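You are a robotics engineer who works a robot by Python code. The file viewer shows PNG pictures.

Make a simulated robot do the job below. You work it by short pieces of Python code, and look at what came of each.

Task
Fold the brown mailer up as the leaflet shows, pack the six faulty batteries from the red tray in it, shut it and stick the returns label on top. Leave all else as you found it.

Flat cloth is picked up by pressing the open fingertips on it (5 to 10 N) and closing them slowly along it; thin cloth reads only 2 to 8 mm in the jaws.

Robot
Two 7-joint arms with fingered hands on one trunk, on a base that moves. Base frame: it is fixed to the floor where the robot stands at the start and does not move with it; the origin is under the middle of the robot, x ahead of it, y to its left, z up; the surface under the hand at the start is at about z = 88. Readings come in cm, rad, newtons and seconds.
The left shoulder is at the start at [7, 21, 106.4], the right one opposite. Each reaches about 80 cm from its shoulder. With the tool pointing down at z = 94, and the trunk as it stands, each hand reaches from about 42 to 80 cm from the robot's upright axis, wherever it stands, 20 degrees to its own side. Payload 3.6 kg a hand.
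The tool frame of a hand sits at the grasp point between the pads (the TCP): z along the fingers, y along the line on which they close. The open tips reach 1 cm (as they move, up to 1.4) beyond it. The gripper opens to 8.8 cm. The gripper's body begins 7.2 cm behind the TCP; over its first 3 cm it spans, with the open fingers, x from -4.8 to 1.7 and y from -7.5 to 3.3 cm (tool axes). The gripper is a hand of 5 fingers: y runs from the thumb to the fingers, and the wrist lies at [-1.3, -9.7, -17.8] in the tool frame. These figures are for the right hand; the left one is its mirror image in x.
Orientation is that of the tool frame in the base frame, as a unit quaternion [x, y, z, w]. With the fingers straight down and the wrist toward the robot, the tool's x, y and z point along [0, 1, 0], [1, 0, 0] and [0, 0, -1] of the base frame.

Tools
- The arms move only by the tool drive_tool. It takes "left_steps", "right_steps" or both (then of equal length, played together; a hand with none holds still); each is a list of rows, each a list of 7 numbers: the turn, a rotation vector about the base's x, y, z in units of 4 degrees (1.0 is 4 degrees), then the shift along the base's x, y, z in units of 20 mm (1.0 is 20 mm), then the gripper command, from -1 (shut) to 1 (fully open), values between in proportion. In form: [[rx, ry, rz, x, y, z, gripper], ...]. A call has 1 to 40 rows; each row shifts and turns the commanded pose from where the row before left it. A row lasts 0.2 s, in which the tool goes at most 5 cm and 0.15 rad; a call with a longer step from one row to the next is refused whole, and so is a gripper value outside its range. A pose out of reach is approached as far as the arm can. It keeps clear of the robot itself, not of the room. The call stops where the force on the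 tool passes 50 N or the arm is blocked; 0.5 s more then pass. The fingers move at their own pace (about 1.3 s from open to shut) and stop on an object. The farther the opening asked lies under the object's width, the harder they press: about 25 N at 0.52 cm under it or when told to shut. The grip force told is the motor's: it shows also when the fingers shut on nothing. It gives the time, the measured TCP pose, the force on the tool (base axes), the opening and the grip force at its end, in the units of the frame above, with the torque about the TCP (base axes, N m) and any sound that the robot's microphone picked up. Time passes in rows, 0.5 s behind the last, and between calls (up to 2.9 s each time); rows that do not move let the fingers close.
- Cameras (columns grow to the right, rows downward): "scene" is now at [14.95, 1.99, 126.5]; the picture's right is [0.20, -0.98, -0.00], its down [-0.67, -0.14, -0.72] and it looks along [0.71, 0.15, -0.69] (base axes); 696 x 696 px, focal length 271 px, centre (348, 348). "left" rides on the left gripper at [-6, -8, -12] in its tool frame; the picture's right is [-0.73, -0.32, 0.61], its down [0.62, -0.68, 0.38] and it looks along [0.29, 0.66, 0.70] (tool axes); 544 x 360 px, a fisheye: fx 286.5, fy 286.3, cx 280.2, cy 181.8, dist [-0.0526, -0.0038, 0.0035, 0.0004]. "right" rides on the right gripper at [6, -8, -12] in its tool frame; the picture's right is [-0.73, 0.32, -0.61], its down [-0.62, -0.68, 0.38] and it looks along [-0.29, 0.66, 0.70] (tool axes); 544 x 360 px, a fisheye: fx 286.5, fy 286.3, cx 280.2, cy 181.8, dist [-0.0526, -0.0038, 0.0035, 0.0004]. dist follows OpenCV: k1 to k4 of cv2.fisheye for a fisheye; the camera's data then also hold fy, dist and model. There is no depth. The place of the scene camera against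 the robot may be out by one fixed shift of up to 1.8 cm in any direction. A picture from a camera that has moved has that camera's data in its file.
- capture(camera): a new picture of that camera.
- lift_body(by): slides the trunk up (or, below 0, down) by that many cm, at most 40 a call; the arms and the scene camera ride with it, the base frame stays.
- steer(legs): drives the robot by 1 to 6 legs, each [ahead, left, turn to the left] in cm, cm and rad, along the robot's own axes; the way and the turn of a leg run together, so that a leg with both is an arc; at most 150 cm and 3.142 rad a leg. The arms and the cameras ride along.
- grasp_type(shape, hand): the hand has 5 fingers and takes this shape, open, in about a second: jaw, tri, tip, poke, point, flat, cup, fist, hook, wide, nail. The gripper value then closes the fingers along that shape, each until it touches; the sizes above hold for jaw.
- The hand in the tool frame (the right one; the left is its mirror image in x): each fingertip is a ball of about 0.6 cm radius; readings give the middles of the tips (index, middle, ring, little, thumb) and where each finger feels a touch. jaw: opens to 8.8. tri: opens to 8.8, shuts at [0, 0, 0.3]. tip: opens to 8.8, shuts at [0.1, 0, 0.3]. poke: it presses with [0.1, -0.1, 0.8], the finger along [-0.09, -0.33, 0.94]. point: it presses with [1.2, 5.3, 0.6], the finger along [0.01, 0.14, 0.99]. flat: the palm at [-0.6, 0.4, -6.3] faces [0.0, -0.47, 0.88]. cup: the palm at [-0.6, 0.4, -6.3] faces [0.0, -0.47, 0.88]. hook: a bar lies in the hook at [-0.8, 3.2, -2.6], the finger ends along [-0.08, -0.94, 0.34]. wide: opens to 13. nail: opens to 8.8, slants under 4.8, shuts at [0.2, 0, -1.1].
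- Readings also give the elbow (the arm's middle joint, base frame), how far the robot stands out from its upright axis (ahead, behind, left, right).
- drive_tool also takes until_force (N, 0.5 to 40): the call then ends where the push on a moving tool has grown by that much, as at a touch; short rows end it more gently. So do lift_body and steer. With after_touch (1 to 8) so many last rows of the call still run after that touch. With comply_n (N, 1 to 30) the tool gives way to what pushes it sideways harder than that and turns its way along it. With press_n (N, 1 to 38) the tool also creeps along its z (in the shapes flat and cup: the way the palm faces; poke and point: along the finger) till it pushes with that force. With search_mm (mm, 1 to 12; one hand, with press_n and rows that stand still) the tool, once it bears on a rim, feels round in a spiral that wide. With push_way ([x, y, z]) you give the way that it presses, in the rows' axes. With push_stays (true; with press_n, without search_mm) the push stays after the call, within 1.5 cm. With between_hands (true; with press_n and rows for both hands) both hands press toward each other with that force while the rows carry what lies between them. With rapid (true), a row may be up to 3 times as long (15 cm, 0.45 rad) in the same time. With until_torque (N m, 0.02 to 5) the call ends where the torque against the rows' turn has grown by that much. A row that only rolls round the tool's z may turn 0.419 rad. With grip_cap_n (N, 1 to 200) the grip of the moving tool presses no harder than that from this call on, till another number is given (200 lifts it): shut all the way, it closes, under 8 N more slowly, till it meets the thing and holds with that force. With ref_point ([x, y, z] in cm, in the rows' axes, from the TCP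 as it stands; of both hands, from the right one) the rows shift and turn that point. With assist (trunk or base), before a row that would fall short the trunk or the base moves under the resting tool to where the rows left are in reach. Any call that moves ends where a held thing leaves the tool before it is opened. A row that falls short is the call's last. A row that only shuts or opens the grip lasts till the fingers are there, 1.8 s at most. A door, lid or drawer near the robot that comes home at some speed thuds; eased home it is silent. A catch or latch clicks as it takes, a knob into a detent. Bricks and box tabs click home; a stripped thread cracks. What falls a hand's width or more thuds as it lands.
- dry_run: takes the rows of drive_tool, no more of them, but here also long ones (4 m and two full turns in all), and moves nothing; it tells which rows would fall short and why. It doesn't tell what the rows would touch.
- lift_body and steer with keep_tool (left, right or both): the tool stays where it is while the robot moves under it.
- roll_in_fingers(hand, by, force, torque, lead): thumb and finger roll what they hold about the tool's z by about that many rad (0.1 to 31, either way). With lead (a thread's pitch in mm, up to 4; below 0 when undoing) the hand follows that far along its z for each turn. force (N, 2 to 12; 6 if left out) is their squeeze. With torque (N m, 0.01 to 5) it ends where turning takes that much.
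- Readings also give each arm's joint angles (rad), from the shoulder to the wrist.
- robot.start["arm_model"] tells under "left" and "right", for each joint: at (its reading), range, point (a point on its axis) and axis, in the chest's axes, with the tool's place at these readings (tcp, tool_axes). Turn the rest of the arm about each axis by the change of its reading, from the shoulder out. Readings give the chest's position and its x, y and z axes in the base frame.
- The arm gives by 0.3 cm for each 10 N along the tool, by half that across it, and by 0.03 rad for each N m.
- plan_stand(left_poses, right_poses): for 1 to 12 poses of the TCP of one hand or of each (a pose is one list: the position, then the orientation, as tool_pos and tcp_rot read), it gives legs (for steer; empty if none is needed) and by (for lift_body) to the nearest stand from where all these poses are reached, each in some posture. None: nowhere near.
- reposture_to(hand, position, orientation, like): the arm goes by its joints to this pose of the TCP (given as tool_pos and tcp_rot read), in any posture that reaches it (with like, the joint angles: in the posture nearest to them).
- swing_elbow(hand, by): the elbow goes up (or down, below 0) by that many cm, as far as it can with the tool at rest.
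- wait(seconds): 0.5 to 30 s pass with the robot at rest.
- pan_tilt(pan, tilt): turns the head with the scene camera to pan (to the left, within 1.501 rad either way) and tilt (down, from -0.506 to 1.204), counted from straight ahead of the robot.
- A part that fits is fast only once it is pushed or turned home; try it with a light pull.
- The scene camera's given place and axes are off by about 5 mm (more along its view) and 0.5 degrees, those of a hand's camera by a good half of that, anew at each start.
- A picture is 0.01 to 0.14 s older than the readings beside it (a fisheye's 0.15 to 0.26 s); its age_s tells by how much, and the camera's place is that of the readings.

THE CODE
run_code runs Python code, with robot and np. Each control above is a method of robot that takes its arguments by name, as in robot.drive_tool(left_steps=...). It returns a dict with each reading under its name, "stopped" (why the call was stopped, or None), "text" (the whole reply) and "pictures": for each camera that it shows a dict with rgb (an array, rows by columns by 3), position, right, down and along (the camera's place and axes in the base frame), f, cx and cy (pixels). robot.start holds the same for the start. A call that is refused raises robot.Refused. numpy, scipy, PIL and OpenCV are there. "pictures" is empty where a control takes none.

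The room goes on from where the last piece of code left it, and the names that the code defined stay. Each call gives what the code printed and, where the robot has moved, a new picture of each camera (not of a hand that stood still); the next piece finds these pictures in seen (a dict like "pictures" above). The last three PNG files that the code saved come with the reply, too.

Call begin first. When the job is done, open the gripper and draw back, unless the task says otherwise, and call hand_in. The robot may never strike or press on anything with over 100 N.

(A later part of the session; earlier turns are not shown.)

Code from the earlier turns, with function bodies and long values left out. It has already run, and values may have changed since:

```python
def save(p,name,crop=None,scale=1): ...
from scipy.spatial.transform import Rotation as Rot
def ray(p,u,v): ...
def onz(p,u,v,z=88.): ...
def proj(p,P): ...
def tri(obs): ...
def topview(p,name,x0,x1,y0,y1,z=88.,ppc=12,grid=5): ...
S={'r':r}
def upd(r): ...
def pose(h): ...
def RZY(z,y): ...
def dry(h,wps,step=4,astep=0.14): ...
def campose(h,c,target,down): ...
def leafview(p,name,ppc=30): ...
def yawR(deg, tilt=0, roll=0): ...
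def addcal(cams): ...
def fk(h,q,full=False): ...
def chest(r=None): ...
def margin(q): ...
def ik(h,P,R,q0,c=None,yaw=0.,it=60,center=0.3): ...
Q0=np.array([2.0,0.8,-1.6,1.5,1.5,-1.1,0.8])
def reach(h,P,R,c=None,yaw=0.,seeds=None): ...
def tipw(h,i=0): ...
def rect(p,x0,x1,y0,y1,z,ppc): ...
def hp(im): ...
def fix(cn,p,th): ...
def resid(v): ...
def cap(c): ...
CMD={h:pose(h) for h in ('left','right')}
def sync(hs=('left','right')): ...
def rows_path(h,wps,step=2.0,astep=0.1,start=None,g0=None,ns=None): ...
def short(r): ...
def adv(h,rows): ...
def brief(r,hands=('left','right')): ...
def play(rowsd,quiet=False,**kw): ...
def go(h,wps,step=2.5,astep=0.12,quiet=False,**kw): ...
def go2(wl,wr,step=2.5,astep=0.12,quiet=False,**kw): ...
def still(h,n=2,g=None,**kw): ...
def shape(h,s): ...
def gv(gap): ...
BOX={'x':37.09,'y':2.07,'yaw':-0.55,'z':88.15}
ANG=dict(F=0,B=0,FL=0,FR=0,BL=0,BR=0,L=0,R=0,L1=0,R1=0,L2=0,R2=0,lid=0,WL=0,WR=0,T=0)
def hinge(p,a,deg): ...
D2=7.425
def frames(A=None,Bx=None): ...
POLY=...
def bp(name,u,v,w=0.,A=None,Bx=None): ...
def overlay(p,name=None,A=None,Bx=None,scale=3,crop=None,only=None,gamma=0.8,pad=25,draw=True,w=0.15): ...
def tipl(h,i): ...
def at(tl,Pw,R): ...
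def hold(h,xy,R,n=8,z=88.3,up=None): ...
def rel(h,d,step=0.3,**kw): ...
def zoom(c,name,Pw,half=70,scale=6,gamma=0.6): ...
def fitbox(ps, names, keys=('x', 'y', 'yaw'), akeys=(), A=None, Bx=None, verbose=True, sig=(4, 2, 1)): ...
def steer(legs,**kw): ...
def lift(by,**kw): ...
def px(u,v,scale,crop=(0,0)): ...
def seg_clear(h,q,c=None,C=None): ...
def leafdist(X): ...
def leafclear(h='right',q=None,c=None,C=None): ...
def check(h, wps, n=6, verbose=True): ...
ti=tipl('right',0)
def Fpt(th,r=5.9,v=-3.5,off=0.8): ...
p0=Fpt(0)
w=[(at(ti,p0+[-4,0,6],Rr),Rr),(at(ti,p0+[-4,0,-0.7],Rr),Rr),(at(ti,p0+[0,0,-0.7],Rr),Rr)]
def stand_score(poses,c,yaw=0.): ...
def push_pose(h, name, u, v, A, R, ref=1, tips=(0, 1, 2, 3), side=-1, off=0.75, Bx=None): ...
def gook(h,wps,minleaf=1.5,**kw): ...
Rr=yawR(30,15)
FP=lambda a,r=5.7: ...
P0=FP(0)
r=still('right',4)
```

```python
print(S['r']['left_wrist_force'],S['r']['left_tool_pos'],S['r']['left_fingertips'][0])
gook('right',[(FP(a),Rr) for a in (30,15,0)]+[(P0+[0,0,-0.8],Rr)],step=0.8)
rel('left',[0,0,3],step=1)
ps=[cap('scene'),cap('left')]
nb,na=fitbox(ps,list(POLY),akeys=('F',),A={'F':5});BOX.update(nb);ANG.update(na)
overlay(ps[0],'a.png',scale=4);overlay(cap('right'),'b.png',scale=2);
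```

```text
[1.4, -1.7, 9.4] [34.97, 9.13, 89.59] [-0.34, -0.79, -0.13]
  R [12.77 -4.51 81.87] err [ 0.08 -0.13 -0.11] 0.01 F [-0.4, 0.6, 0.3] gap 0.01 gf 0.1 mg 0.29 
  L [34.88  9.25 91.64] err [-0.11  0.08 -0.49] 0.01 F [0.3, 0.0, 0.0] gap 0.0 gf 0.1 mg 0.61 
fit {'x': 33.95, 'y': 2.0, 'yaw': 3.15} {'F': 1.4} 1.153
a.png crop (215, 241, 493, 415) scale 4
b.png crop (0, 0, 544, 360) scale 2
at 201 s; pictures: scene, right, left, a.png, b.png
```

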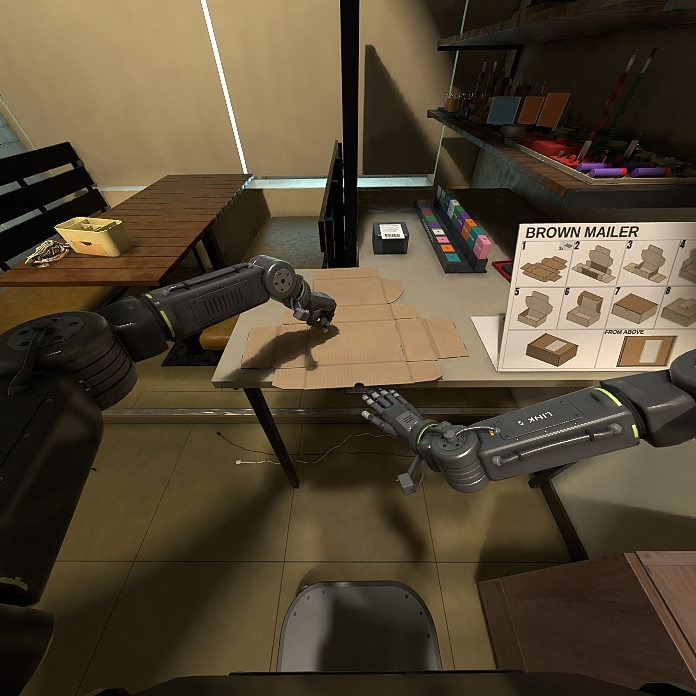

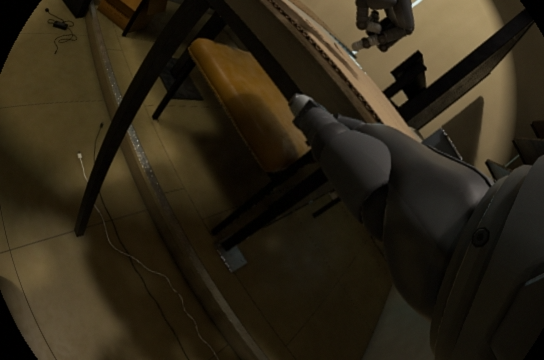

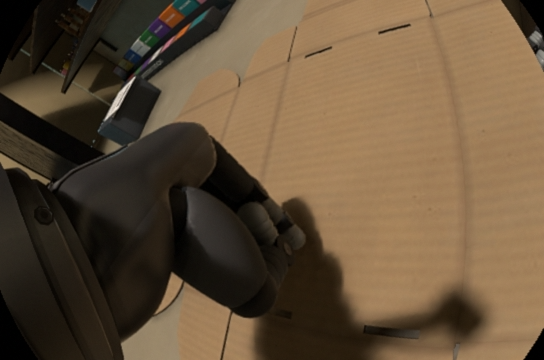

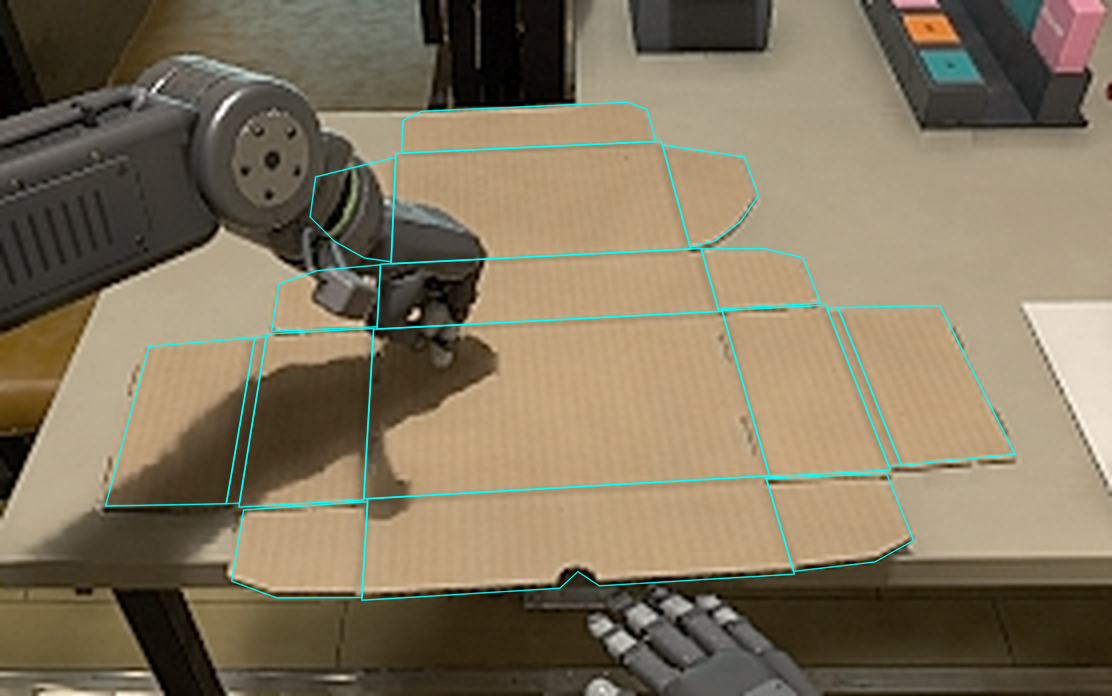

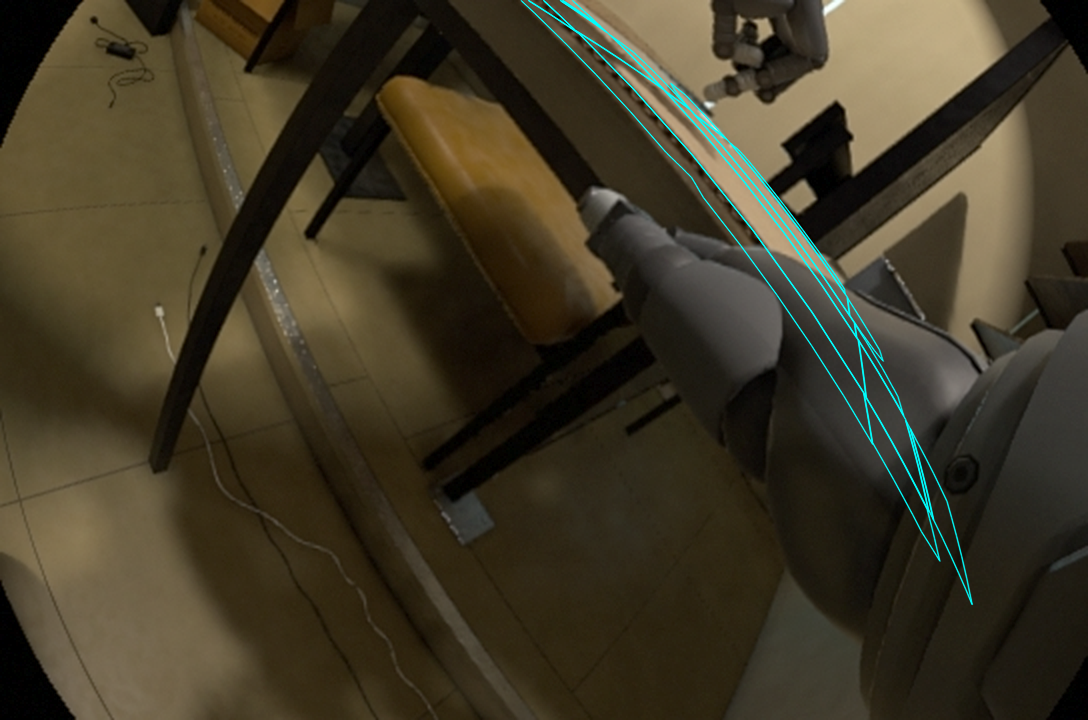

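```python
rel('left',[0,0,4],step=2,quiet=True);shape('left','jaw')
def holdjaw(h,xy,R,n=16,z=88.3,up=5):
    gook(h,[([xy[0],xy[1],z+up],R)],quiet=True)
    gook(h,[([xy[0],xy[1],z+1.3],R)],quiet=True,step=1.5)
    return still(h,6,press_n=n,push_stays=True,push_way=[0,0,-1])
holdjaw('left',bp('base',-3.2,1.5)[:2],yawR(-85,1),n=18)
print([tipw('left',i) for i in range(5)])
FP=lambda a,r=5.9: push_pose('right','F',-(D2+r),-1.5,{'F':a},Rr,off=0.7)
P0=FP(0)
gook('right',[(P0+[0,0,-0.8],Rr)],step=1.2)
for a in (15,30,45,60):
    gook('right',[(FP(a-7.5),Rr),(FP(a),Rr)],step=0.5);print(a,S['r']['left_wrist_force'],S['r']['left_tool_pos'])
overlay(cap('left'),'b.png',scale=2,A={'F':60});overlay(cap('scene'),'a.png',scale=4,A={'F':60});
```

```text
L [30.53  3.3  88.95] err [0. 0. 0.] 0.00 F [0.3, 3.5, 17.6] gap 8.05 gf 0.0 mg 0.36 ('touch', [None, [0.73, 5.14, 0.94], None, None, [-0.17, -5.37, 0.55]])
[array([30.37, -1.63, 88.85]), array([31.9 , -1.5 , 88.77]), array([33.25, -1.43, 89.05]), array([34.5 , -1.03, 90.8 ]), array([30.08,  8.44, 88.7 ])]
  R [13.19 -3.57 82.02] err [0.11 0.03 0.  ] 0.01 F [0.7, -0.1, 0.1] gap 0.01 gf 0.0 mg 0.33 
  R [12.96 -3.53 84.44] err [-0.01  0.08 -0.2 ] 0.01 F [0.1, 0.7, -2.8] gap 0.01 gf 0.1 mg 0.27 ('touch', [None, None, [-2.86, 7.33, -3.6], None, None])
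15 [-0.3, 3.3, 19.0] [30.51, 3.51, 89.07]
  R [13.38 -3.6  86.16] err [-0.04 -0.01 -0.27] 0.02 F [-0.6, 0.7, -4.4] gap 0.01 gf 0.0 mg 0.24 ('touch', [None, None, [-2.89, 7.43, -3.49], None, None])
30 [-1.0, 4.2, 18.2] [30.51, 3.5, 89.08]
  R [14.21 -3.67 87.72] err [-0.1  -0.13 -0.22] 0.01 F [-1.4, -0.5, -4.7] gap 0.01 gf 0.0 mg 0.24 ('touch', [None, None, [-3.08, 8.28, -2.26], None, None])
45 [-1.1, 3.0, 18.4] [30.38, 3.34, 89.18]
  R [15.49 -3.39 88.93] err [-0.08  0.03 -0.13] 0.01 F [-3.1, -0.5, -5.4] gap 0.01 gf 0.0 mg 0.27 ('touch', [None, None, [-3.08, 8.67, -1.86], None, None])
60 [-0.9, 3.6, 17.8] [30.38, 3.34, 89.21]
b.png crop (0, 0, 544, 360) scale 2
a.png crop (217, 243, 491, 393) scale 4
at 217 s; pictures: scene, right, left, b.png, a.png
```

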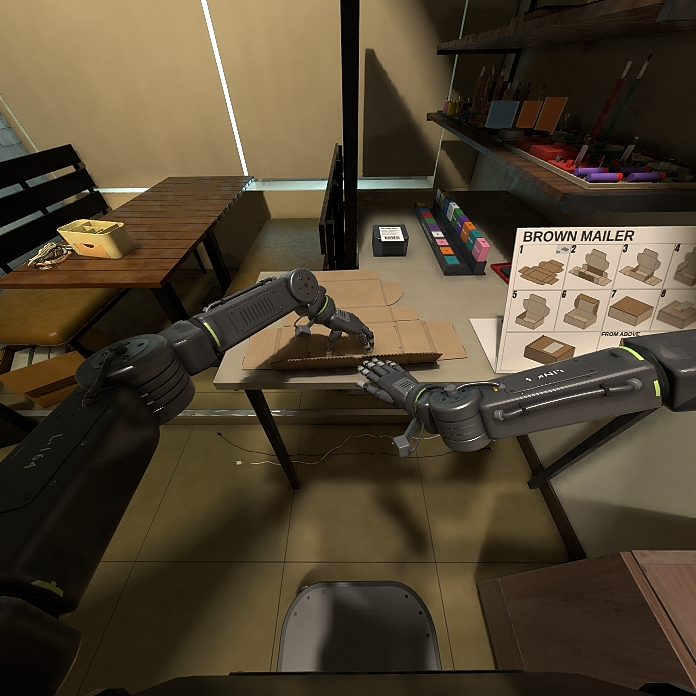

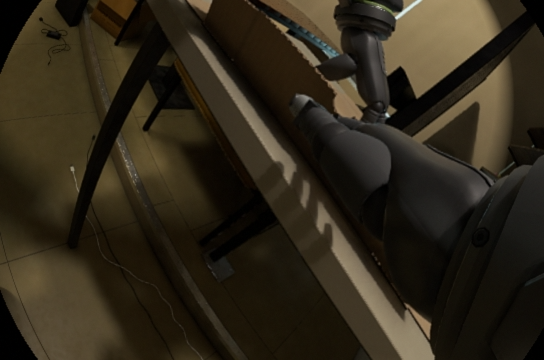

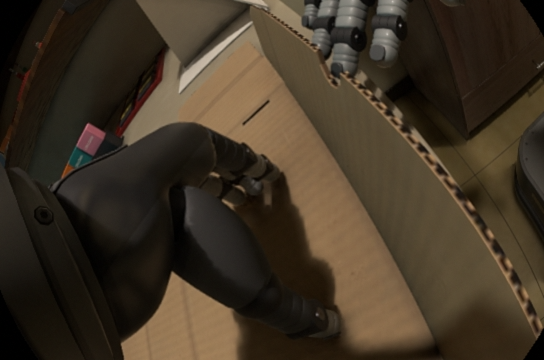

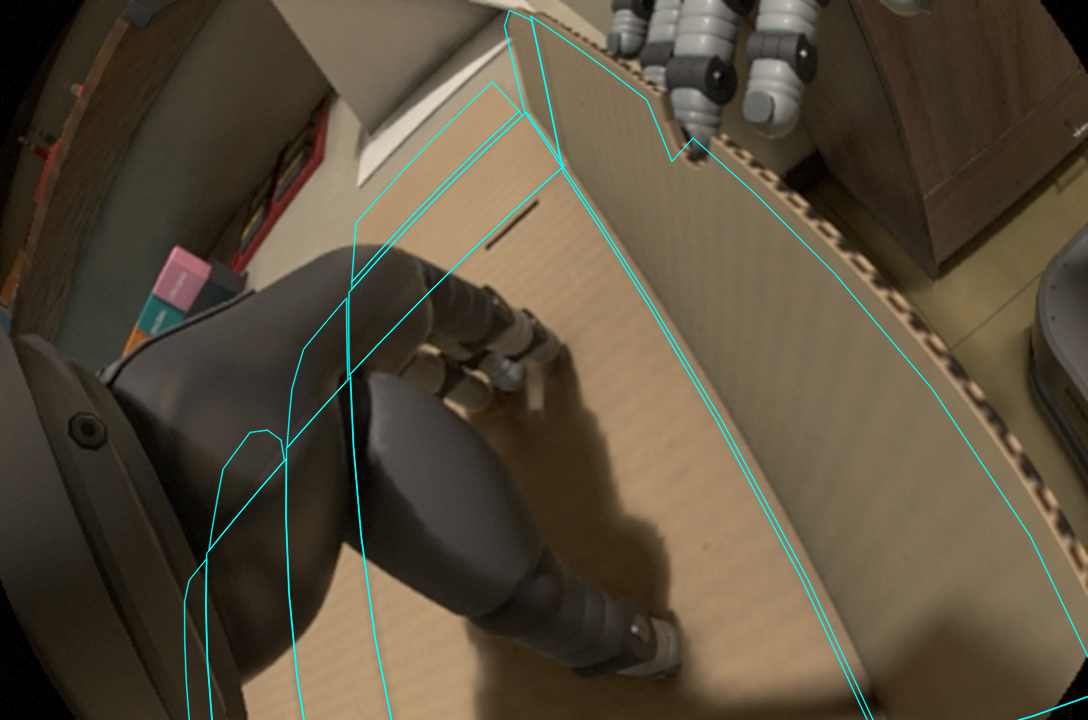

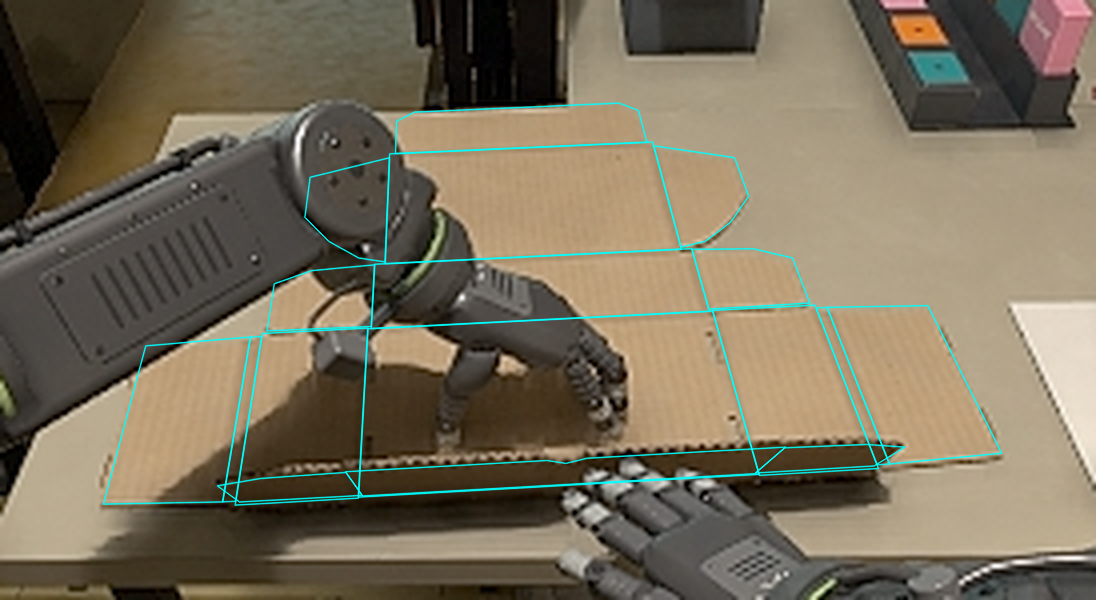

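```python
for a in (75,88,100):
    gook('right',[(FP(a-7,5.6),Rr),(FP(a,5.6),Rr)],step=0.5);print(a,S['r']['left_wrist_force'],S['r']['left_tool_pos'])
ps=[cap('scene'),cap('left')]
fitbox(ps,['F','FL','FR','R','R2','WR','T','BR'],akeys=('F',),A={'F':102})
overlay(ps[1],'b.png',scale=2,A={'F':100})
gook('right',[(FP(a,5.6),Rr) for a in (85,70,55,40)],step=0.8)
ps=[cap('scene'),cap('left')]
nb,na=fitbox(ps,['F','FL','FR','R','R2','WR','T','BR'],akeys=('F',),A={'F':70})
overlay(ps[1],'c.png',scale=2,A=na,Bx=nb);overlay(ps[0],'a.png',scale=4,A=na,Bx=nb);
```

```text
R [16.86 -3.39 89.65] err [-0.06 -0.07  0.13] 0.01 F [-3.7, -0.6, 0.6] gap 0.01 gf 0.1 mg 0.31 ('touch', [None, None, [-3.1, 8.9, -2.12], None, None])
75 [1.1, 2.1, 18.4] [30.38, 3.35, 89.2]
  R [18.07 -3.32 90.07] err [ 0.08 -0.06  0.19] 0.01 F [-3.5, -0.3, 2.2] gap 0.01 gf 0.1 mg 0.34 ('touch', [None, None, [-3.04, 8.69, -1.93], None, None])
88 [-0.1, 2.9, 18.0] [30.38, 3.34, 89.19]
  R [19.37 -3.12 90.  ] err [-0.04  0.07  0.05] 0.01 F [-4.1, -1.0, 0.1] gap 0.01 gf 0.2 mg 0.38 ('touch', [None, None, [-3.13, 8.8, -1.72], None, None])
100 [1.7, 2.7, 19.3] [30.39, 3.3, 89.19]
fit {'x': 33.46, 'y': 2.08, 'yaw': 3.26} {'F': 103.7} 1.456
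b.png crop (0, 0, 544, 360) scale 2
  R [14.36 -3.44 87.09] err [ 0.06  0.03 -0.17] 0.01 F [-0.1, 0.5, -0.3] gap 0.01 gf 0.1 mg 0.25 
fit {'x': 33.47, 'y': 2.08, 'yaw': 3.02} {'F': 69.0} 1.534
c.png crop (0, 0, 544, 360) scale 2
a.png crop (215, 242, 492, 393) scale 4
at 227 s; pictures: scene, right, b.png, c.png, a.png
```

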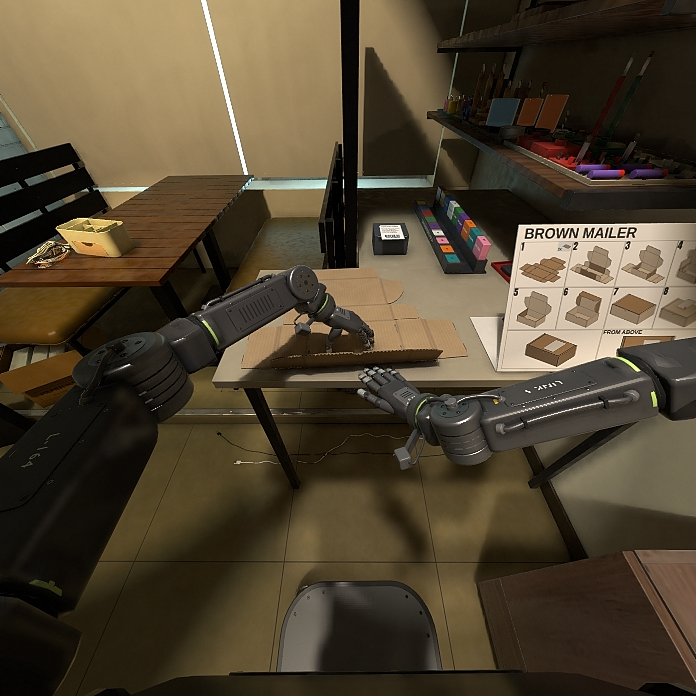

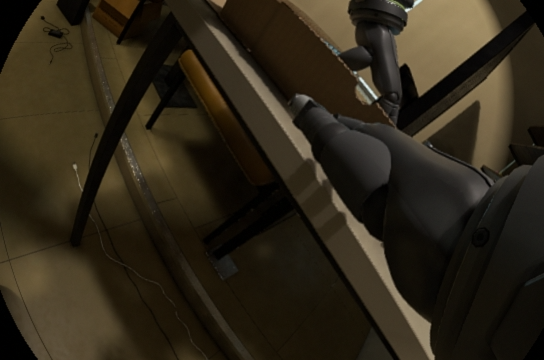

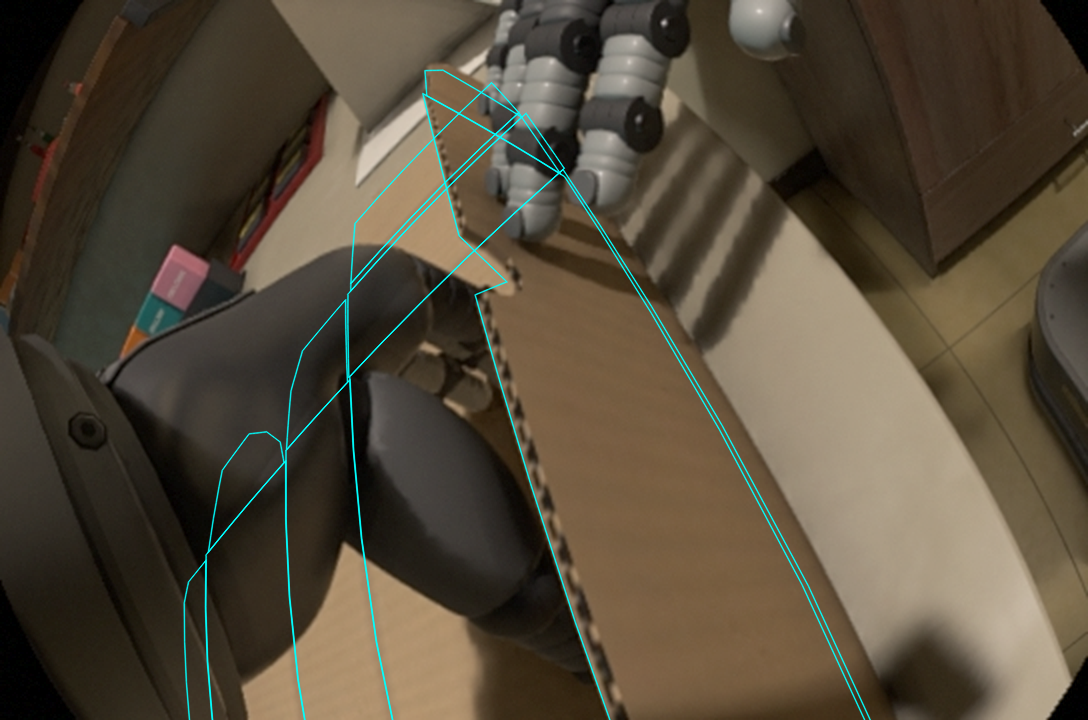

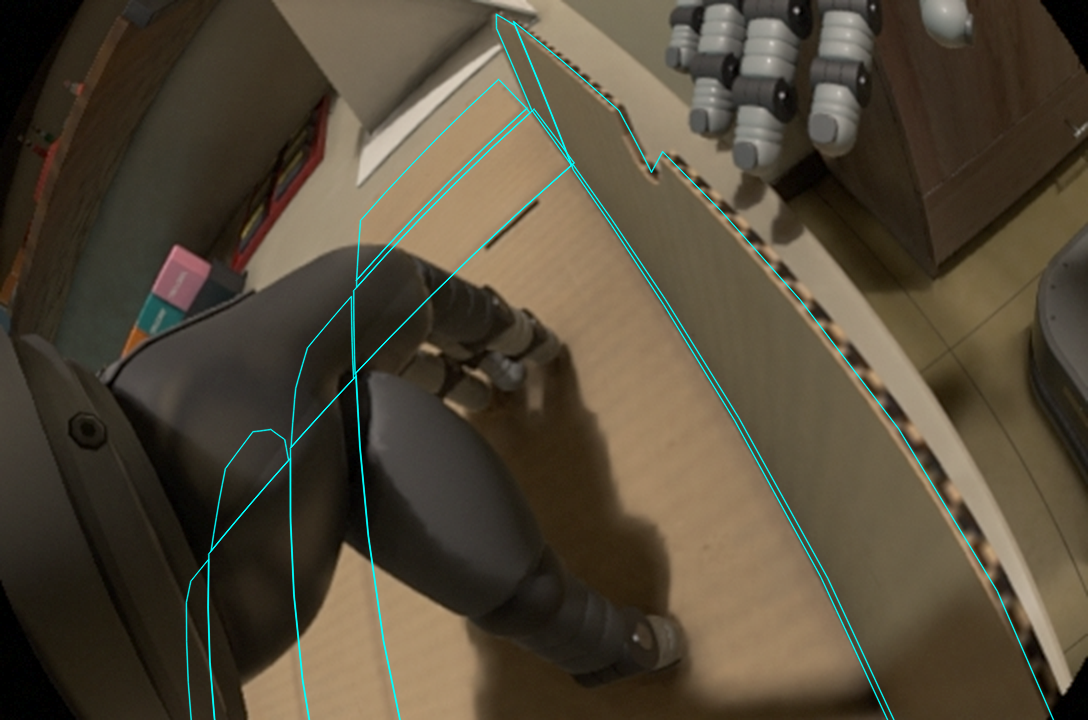

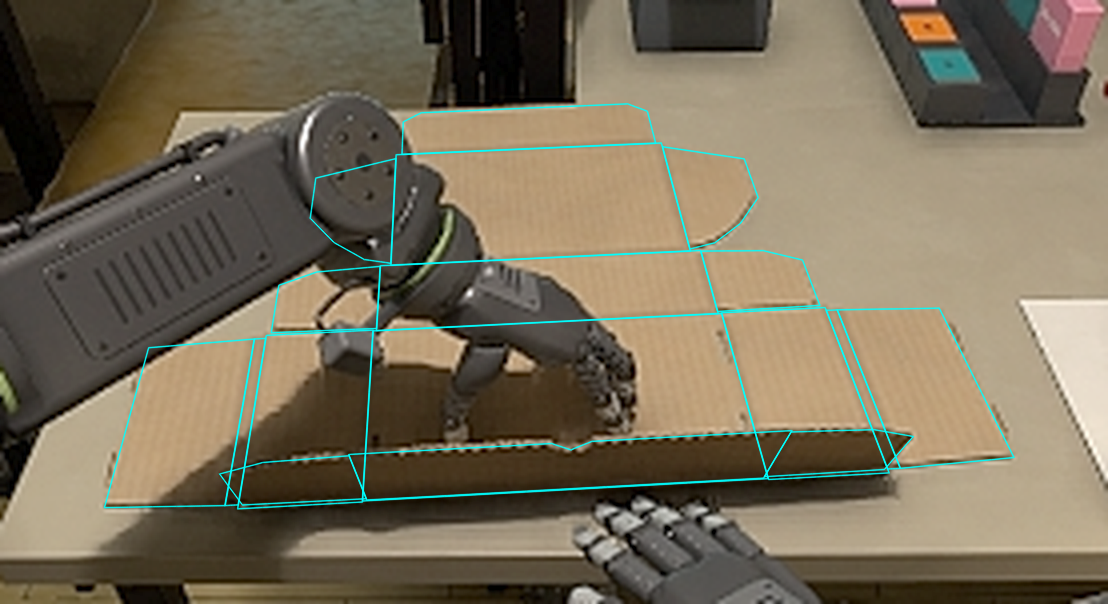

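```python
BOX.update(x=33.8,y=2.05,yaw=3.1);ANG['F']=68
rel('left',[0,0,1.5],step=1,quiet=True)
holdjaw('left',bp('base',1.5,1.5)[:2],yawR(-85,1),n=18,up=2.5)
gook('right',[(FP(a,5.6),Rr) for a in (60,75,90,100,110,118,126)],step=0.6);still('right',4)
print(S['r']['left_wrist_force'],S['r']['left_tool_pos'])
ps=[cap('scene'),cap('left')]
fitbox(ps,['F','FL','FR','R','R2','WR','T','BR'],akeys=('F',),A={'F':126})
overlay(ps[1],'b.png',scale=2,A={'F':126})
gook('right',[(FP(a,5.6),Rr) for a in (110,95,80,65)],step=0.8)
ps=[cap('scene'),cap('left')]
nb,na=fitbox(ps,['F','FL','FR','R','R2','WR','T','BR'],akeys=('F',),A={'F':90})
overlay(ps[1],'c.png',scale=2,A=na,Bx=nb);overlay(ps[0],'a.png',scale=4,A=na,Bx=nb);
```

```text
L [35.16  3.71 89.7 ] err [0. 0. 0.] 0.00 F [-0.2, -0.3, 1.1] gap 8.74 gf 0.0 mg 0.13 
   * left hand out of reach, approached as far as the arm can row 1 (row 1: the arm is stretched; short by 0.9 cm and 0.0 rad)
Traceback (most recent call last):
  File "code33", line 4, in <module>
    holdjaw('left',bp('base',1.5,1.5)[:2],yawR(-85,1),n=18,up=2.5)
    ~~~~~~~^^^^^^^^^^^^^^^^^^^^^^^^^^^^^^^^^^^^^^^^^^^^^^^^^^^^^^^
  File "code31", line 5, in holdjaw
    gook(h,[([xy[0],xy[1],z+1.3],R)],quiet=True,step=1.5)
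    ~~~~^^^^^^^^^^^^^^^^^^^^^^^^^^^^^^^^^^^^^^^^^^^^^^^^^
  File "code29", line 13, in gook
    if short(r) and 'until_force' not in kw: raise RuntimeError('fell short')
                                             ^^^^^^^^^^^^^^^^^^^^^^^^^^^^^^^^
RuntimeError: fell short
at 232 s; pictures: scene, left
```

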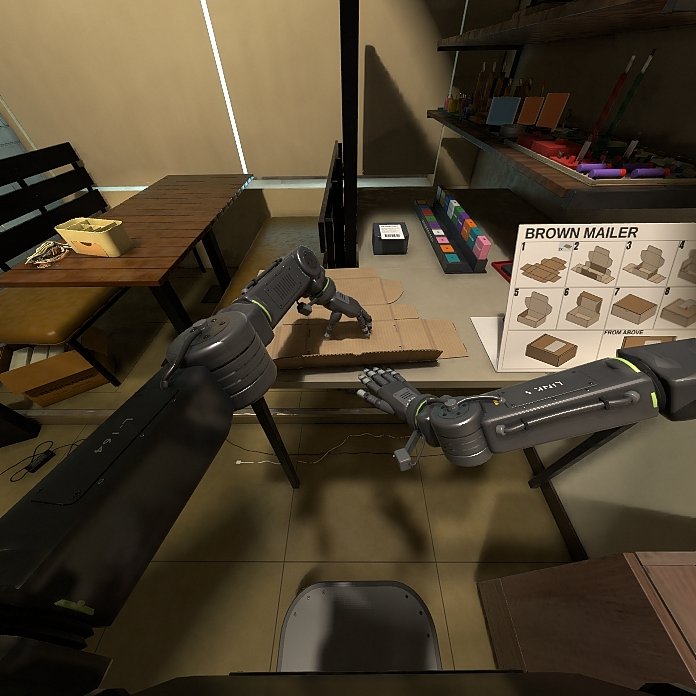

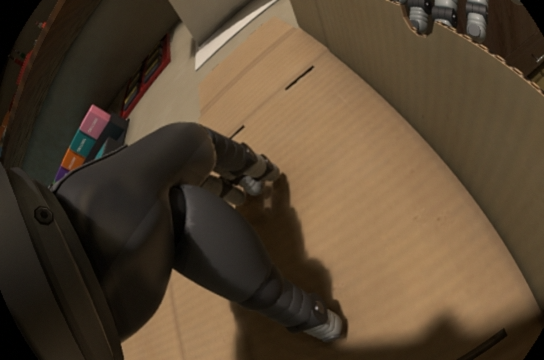

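```python
gook('right',[(FP(58,5.6),Rr)],step=1)
rel('left',[-0.5,0,1],quiet=True)
steer([[5,0,0]],keep_tool='both');brief(S['r'])
holdjaw('left',bp('base',1.2,1.5)[:2],yawR(-85,1),n=18,up=2.5)
gook('right',[(FP(a,5.6),Rr) for a in (62,75,90,100,110,118,126)],step=0.6);still('right',4)
print(S['r']['left_wrist_force'],S['r']['left_tool_pos'])
ps=[cap('scene'),cap('left')]
fitbox(ps,['F','FL','FR','R','R2','WR','T','BR'],akeys=('F',),A={'F':126})
overlay(ps[1],'b.png',scale=2,A={'F':126})
gook('right',[(FP(a,5.6),Rr) for a in (110,95,80,68)],step=0.8)
ps=[cap('scene'),cap('left')]
nb,na=fitbox(ps,['F','FL','FR','R','R2','WR','T','BR'],akeys=('F',),A={'F':90})
overlay(ps[1],'c.png',scale=2,A=na,Bx=nb);overlay(ps[0],'a.png',scale=4,A=na,Bx=nb);
```

```text
R [15.31 -3.42 88.47] err [ 0.08 -0.07 -0.1 ] 0.00 F [0.0, -0.3, -0.4] gap 0.01 gf 0.2 mg 0.25 
steer None [-25.05, 2.25, -0.002] [-25.03, 2.04, 116.26]
  L [34.33  3.83 90.86] err [0. 0. 0.] 0.00 F [-0.2, 0.0, -0.4] gap 8.74 gf 0.1 mg 0.33 
  R [15.19 -3.35 88.62] err [0. 0. 0.] 0.00 F [0.3, 0.7, -0.3] gap 0.01 gf 0.0 mg 0.09 
  L [34.88  3.51 89.02] err [0. 0. 0.] 0.00 F [-0.4, 2.1, 19.0] gap 8.76 gf 0.0 mg 0.36 ('touch', [None, [0.8, 5.22, 0.91], None, None, [-0.05, -5.09, 0.62]])
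  R [21.49 -2.83 89.26] err [-0.21  0.17  0.  ] 0.01 F [-4.2, -1.0, 1.4] gap 0.01 gf 0.2 mg 0.29 ('touch', [None, [-1.18, 9.33, -1.54], [-3.05, 8.86, -1.86], None, None])
  R [21.56 -2.82 89.39] err [-0.14  0.18  0.13] 0.01 F [-3.5, 0.3, 1.5] gap 0.01 gf 0.1 mg 0.30 ('touch', [None, [-1.15, 9.54, -1.52], [-3.06, 8.82, -1.89], None, None])
[0.5, 4.2, 17.7] [34.96, 3.54, 89.06]
fit {'x': 33.47, 'y': 2.03, 'yaw': 3.39} {'F': 124.6} 1.434
b.png crop (0, 0, 544, 360) scale 2
  R [16.08 -3.21 89.21] err [0.09 0.04 0.03] 0.01 F [0.4, -0.1, 0.1] gap 0.01 gf 0.0 mg 0.12 
fit {'x': 33.58, 'y': 1.99, 'yaw': 3.29} {'F': 100.9} 1.537
c.png crop (0, 0, 544, 360) scale 2
a.png crop (210, 251, 499, 412) scale 4
at 249 s; pictures: scene, right, left, b.png, c.png, a.png
```

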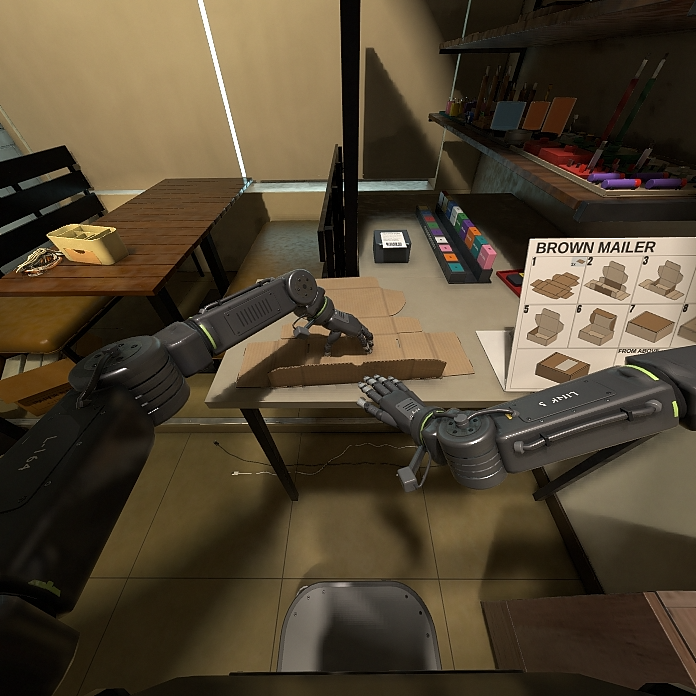

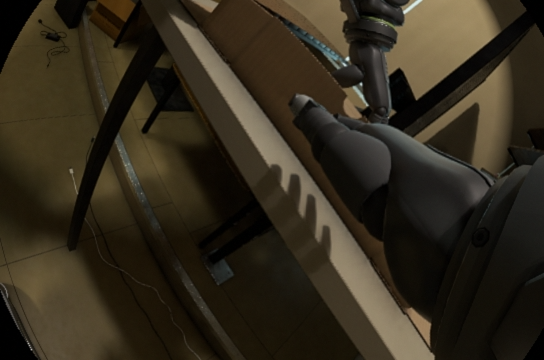

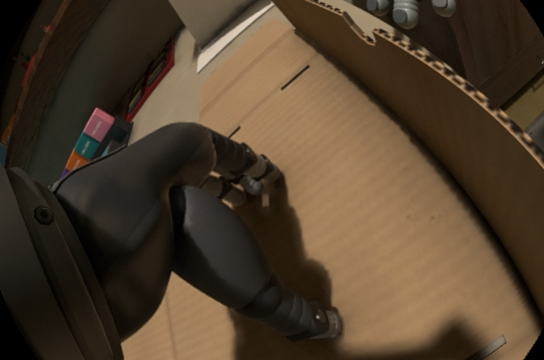

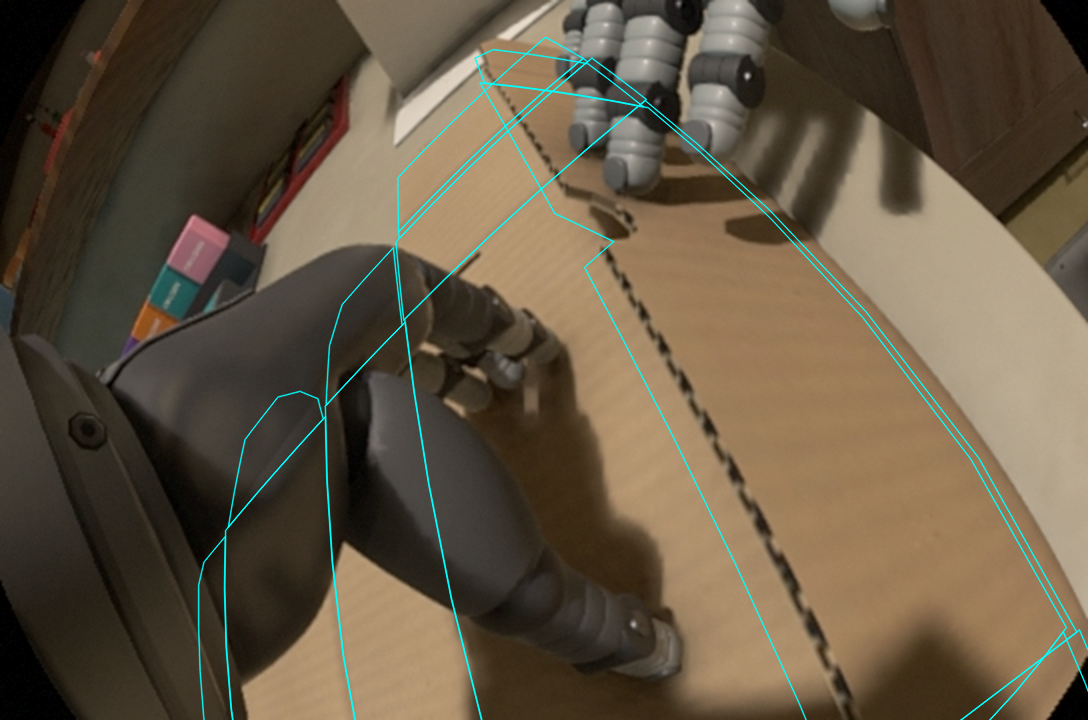

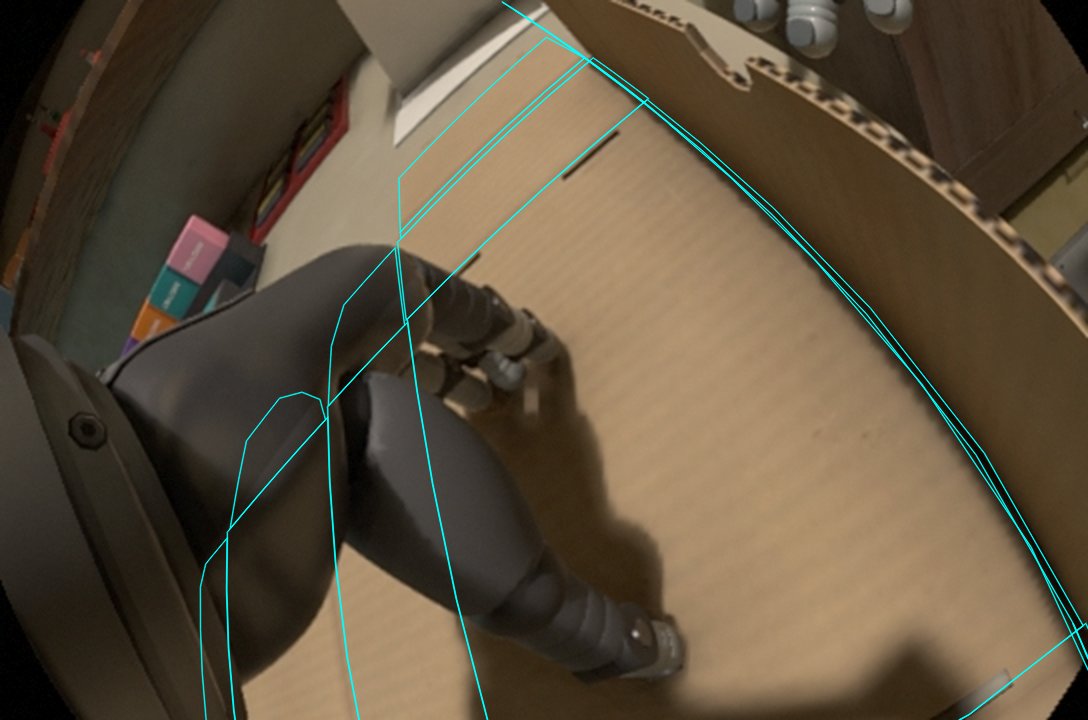

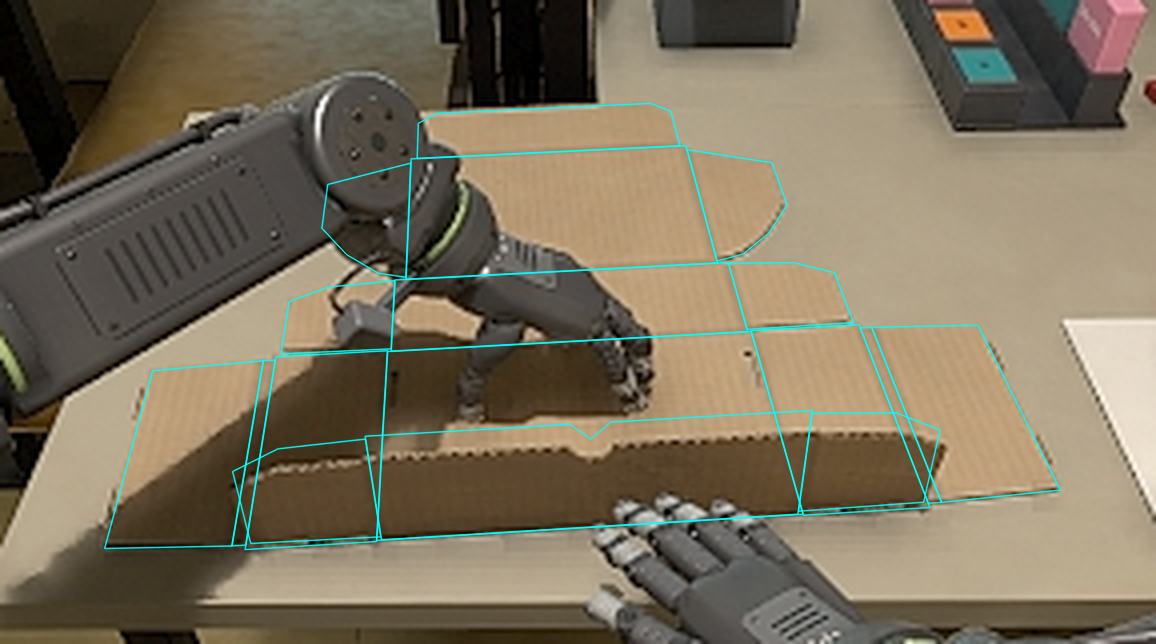

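```python
def angle_from(p,uv,key,name,e0,e1,rng=(0,180),A=None,Bx=None):
    # angle of hinge key at which edge e0-e1 (u,v of panel name) passes through pixel uv
    best=[]
    for a in np.arange(rng[0],rng[1],0.5):
        T=frames({**(A or {}),key:a},Bx)[name];L=np.linspace(e0,e1,60)
        q=proj(p,(T@np.c_[L,np.zeros(60),np.ones(60)].T).T[:,:3])
        d=q[1:]-q[:-1];t=np.clip(((np.array(uv)-q[:-1])*d).sum(1)/np.maximum((d*d).sum(1),1e-9),0,1)
        best.append((np.linalg.norm(q[:-1]+d*t[:,None]-uv,axis=1).min(),a))
    best.sort();return best[0][1],round(float(best[0][0]),1)
BOX.update(x=33.65,y=2.0,yaw=3.3)
print(angle_from(ps[0],px(700,440,4,(210,251)),'F','F',(-14.58,-11),(-14.58,11),(60,120)))
print(angle_from(ps[1],px(900,157,2),'F','F',(-14.58,-11),(-14.58,11),(60,120)))
ANG['F']=87
pr=cap('right')
overlay(ps[1],'c.png',scale=2);overlay(ps[0],'a.png',scale=4);overlay(pr,'b.png',scale=2);
```

```text
(np.float64(87.5), 0.0)
(np.float64(87.0), 0.7)
c.png crop (0, 0, 544, 360) scale 2
a.png crop (210, 251, 499, 412) scale 4
b.png crop (0, 0, 544, 360) scale 2
at 251 s; pictures: c.png, a.png, b.png
```

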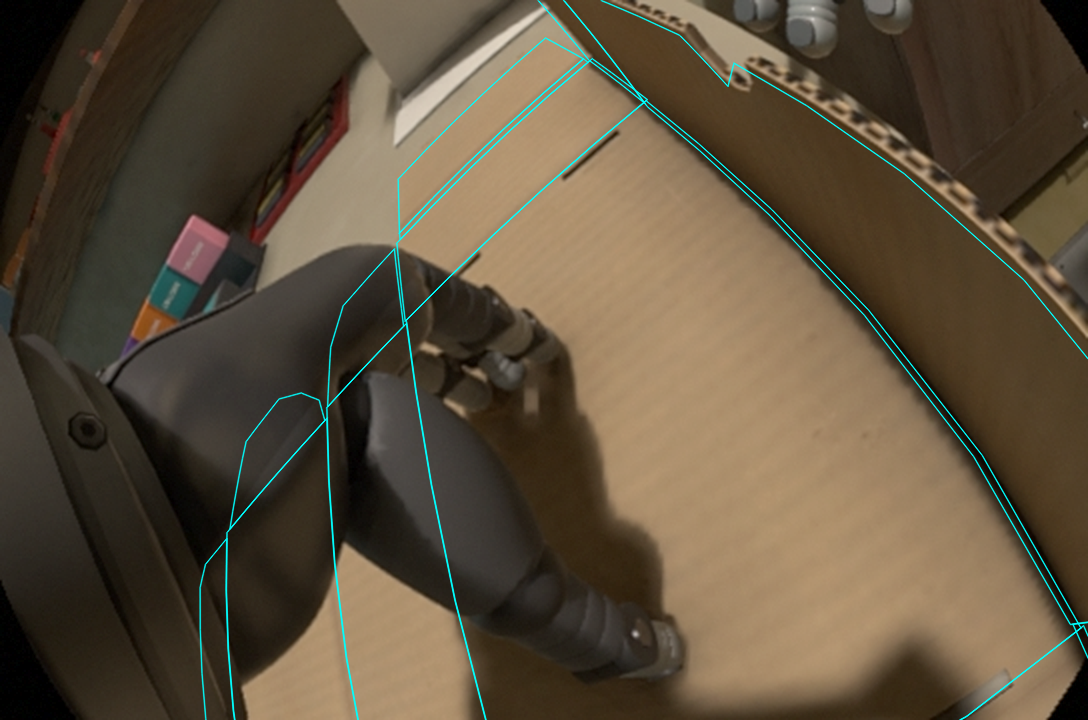

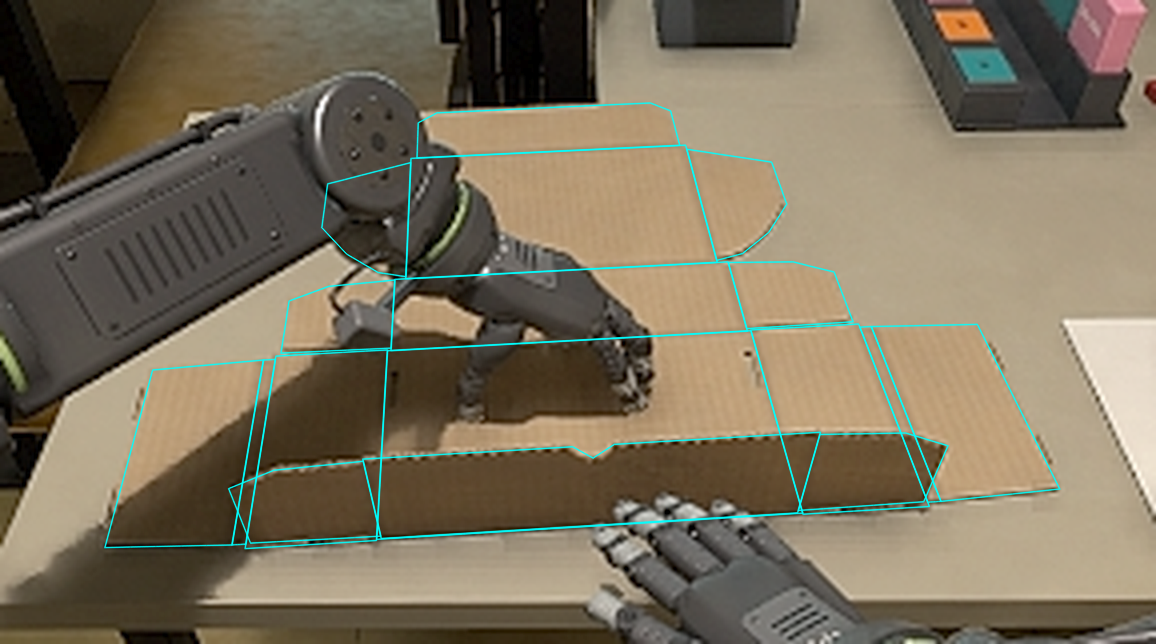

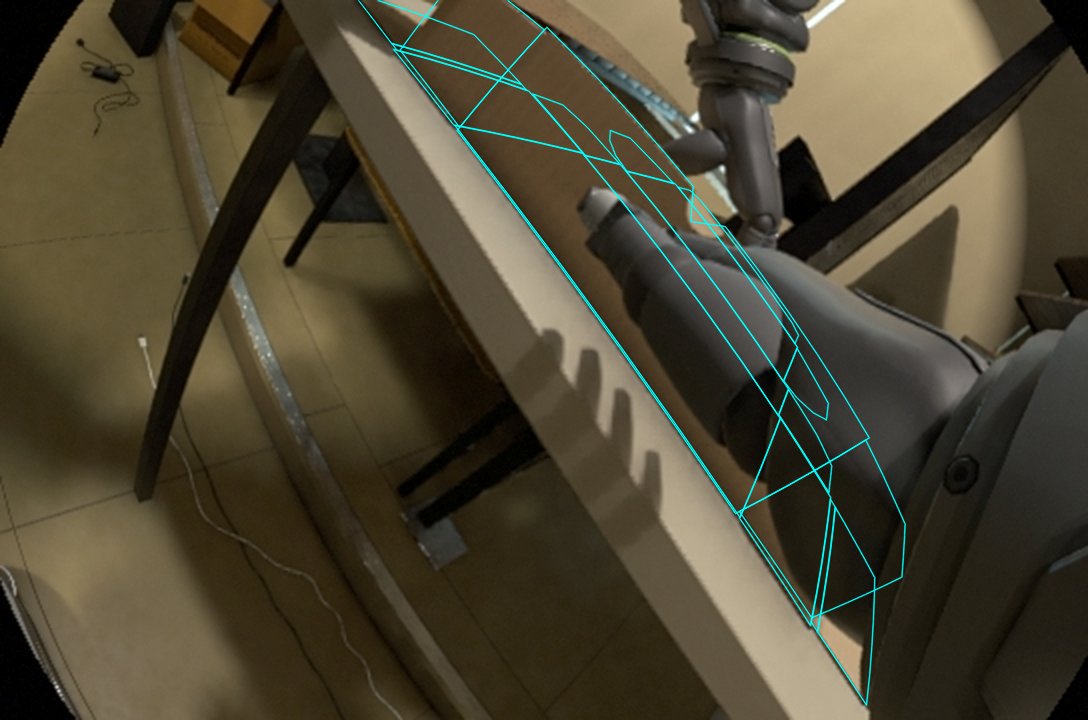

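```python
rel('left',[0,0,9],step=2,quiet=True)
gook('left',[([30,34,106],yawR(-40))])
gook('right',[(CMD['right'][0]+[0,0,12],yawR(25,10))])
shape('right','jaw')
Rg=yawR(3.3)
pg=bp('F',-(D2+5.2),-4)
print(pg)
for cy in (2,10,18): print(cy,stand_score({'right':[(pg,Rg),(pg+[-3.7,17,0],yawR(0))]},[-25,cy,116]),stand_score({'right':[(pg,Rg),(pg+[-3.7,17,0],yawR(0))]},[-32,cy,116]))
```

```text
L [ 30.19  34.16 105.06] err [ 0.19  0.16 -0.94] 0.02 F [1.1, 0.4, 0.5] gap 8.31 gf 0.0 mg 0.25 
  R [ 16.04  -3.28 101.25] err [ 0.05 -0.03  0.07] 0.00 F [0.9, 0.2, -0.5] gap 0.01 gf 0.0 mg 0.03 
[26.2  -2.44 93.34]
2 [0.26, 22] [0.28, 23]
10 [0.29, 22] [0.31, 23]
18 [0.26, 23] [0.31, 23]
at 262 s; pictures: scene, right, left
```

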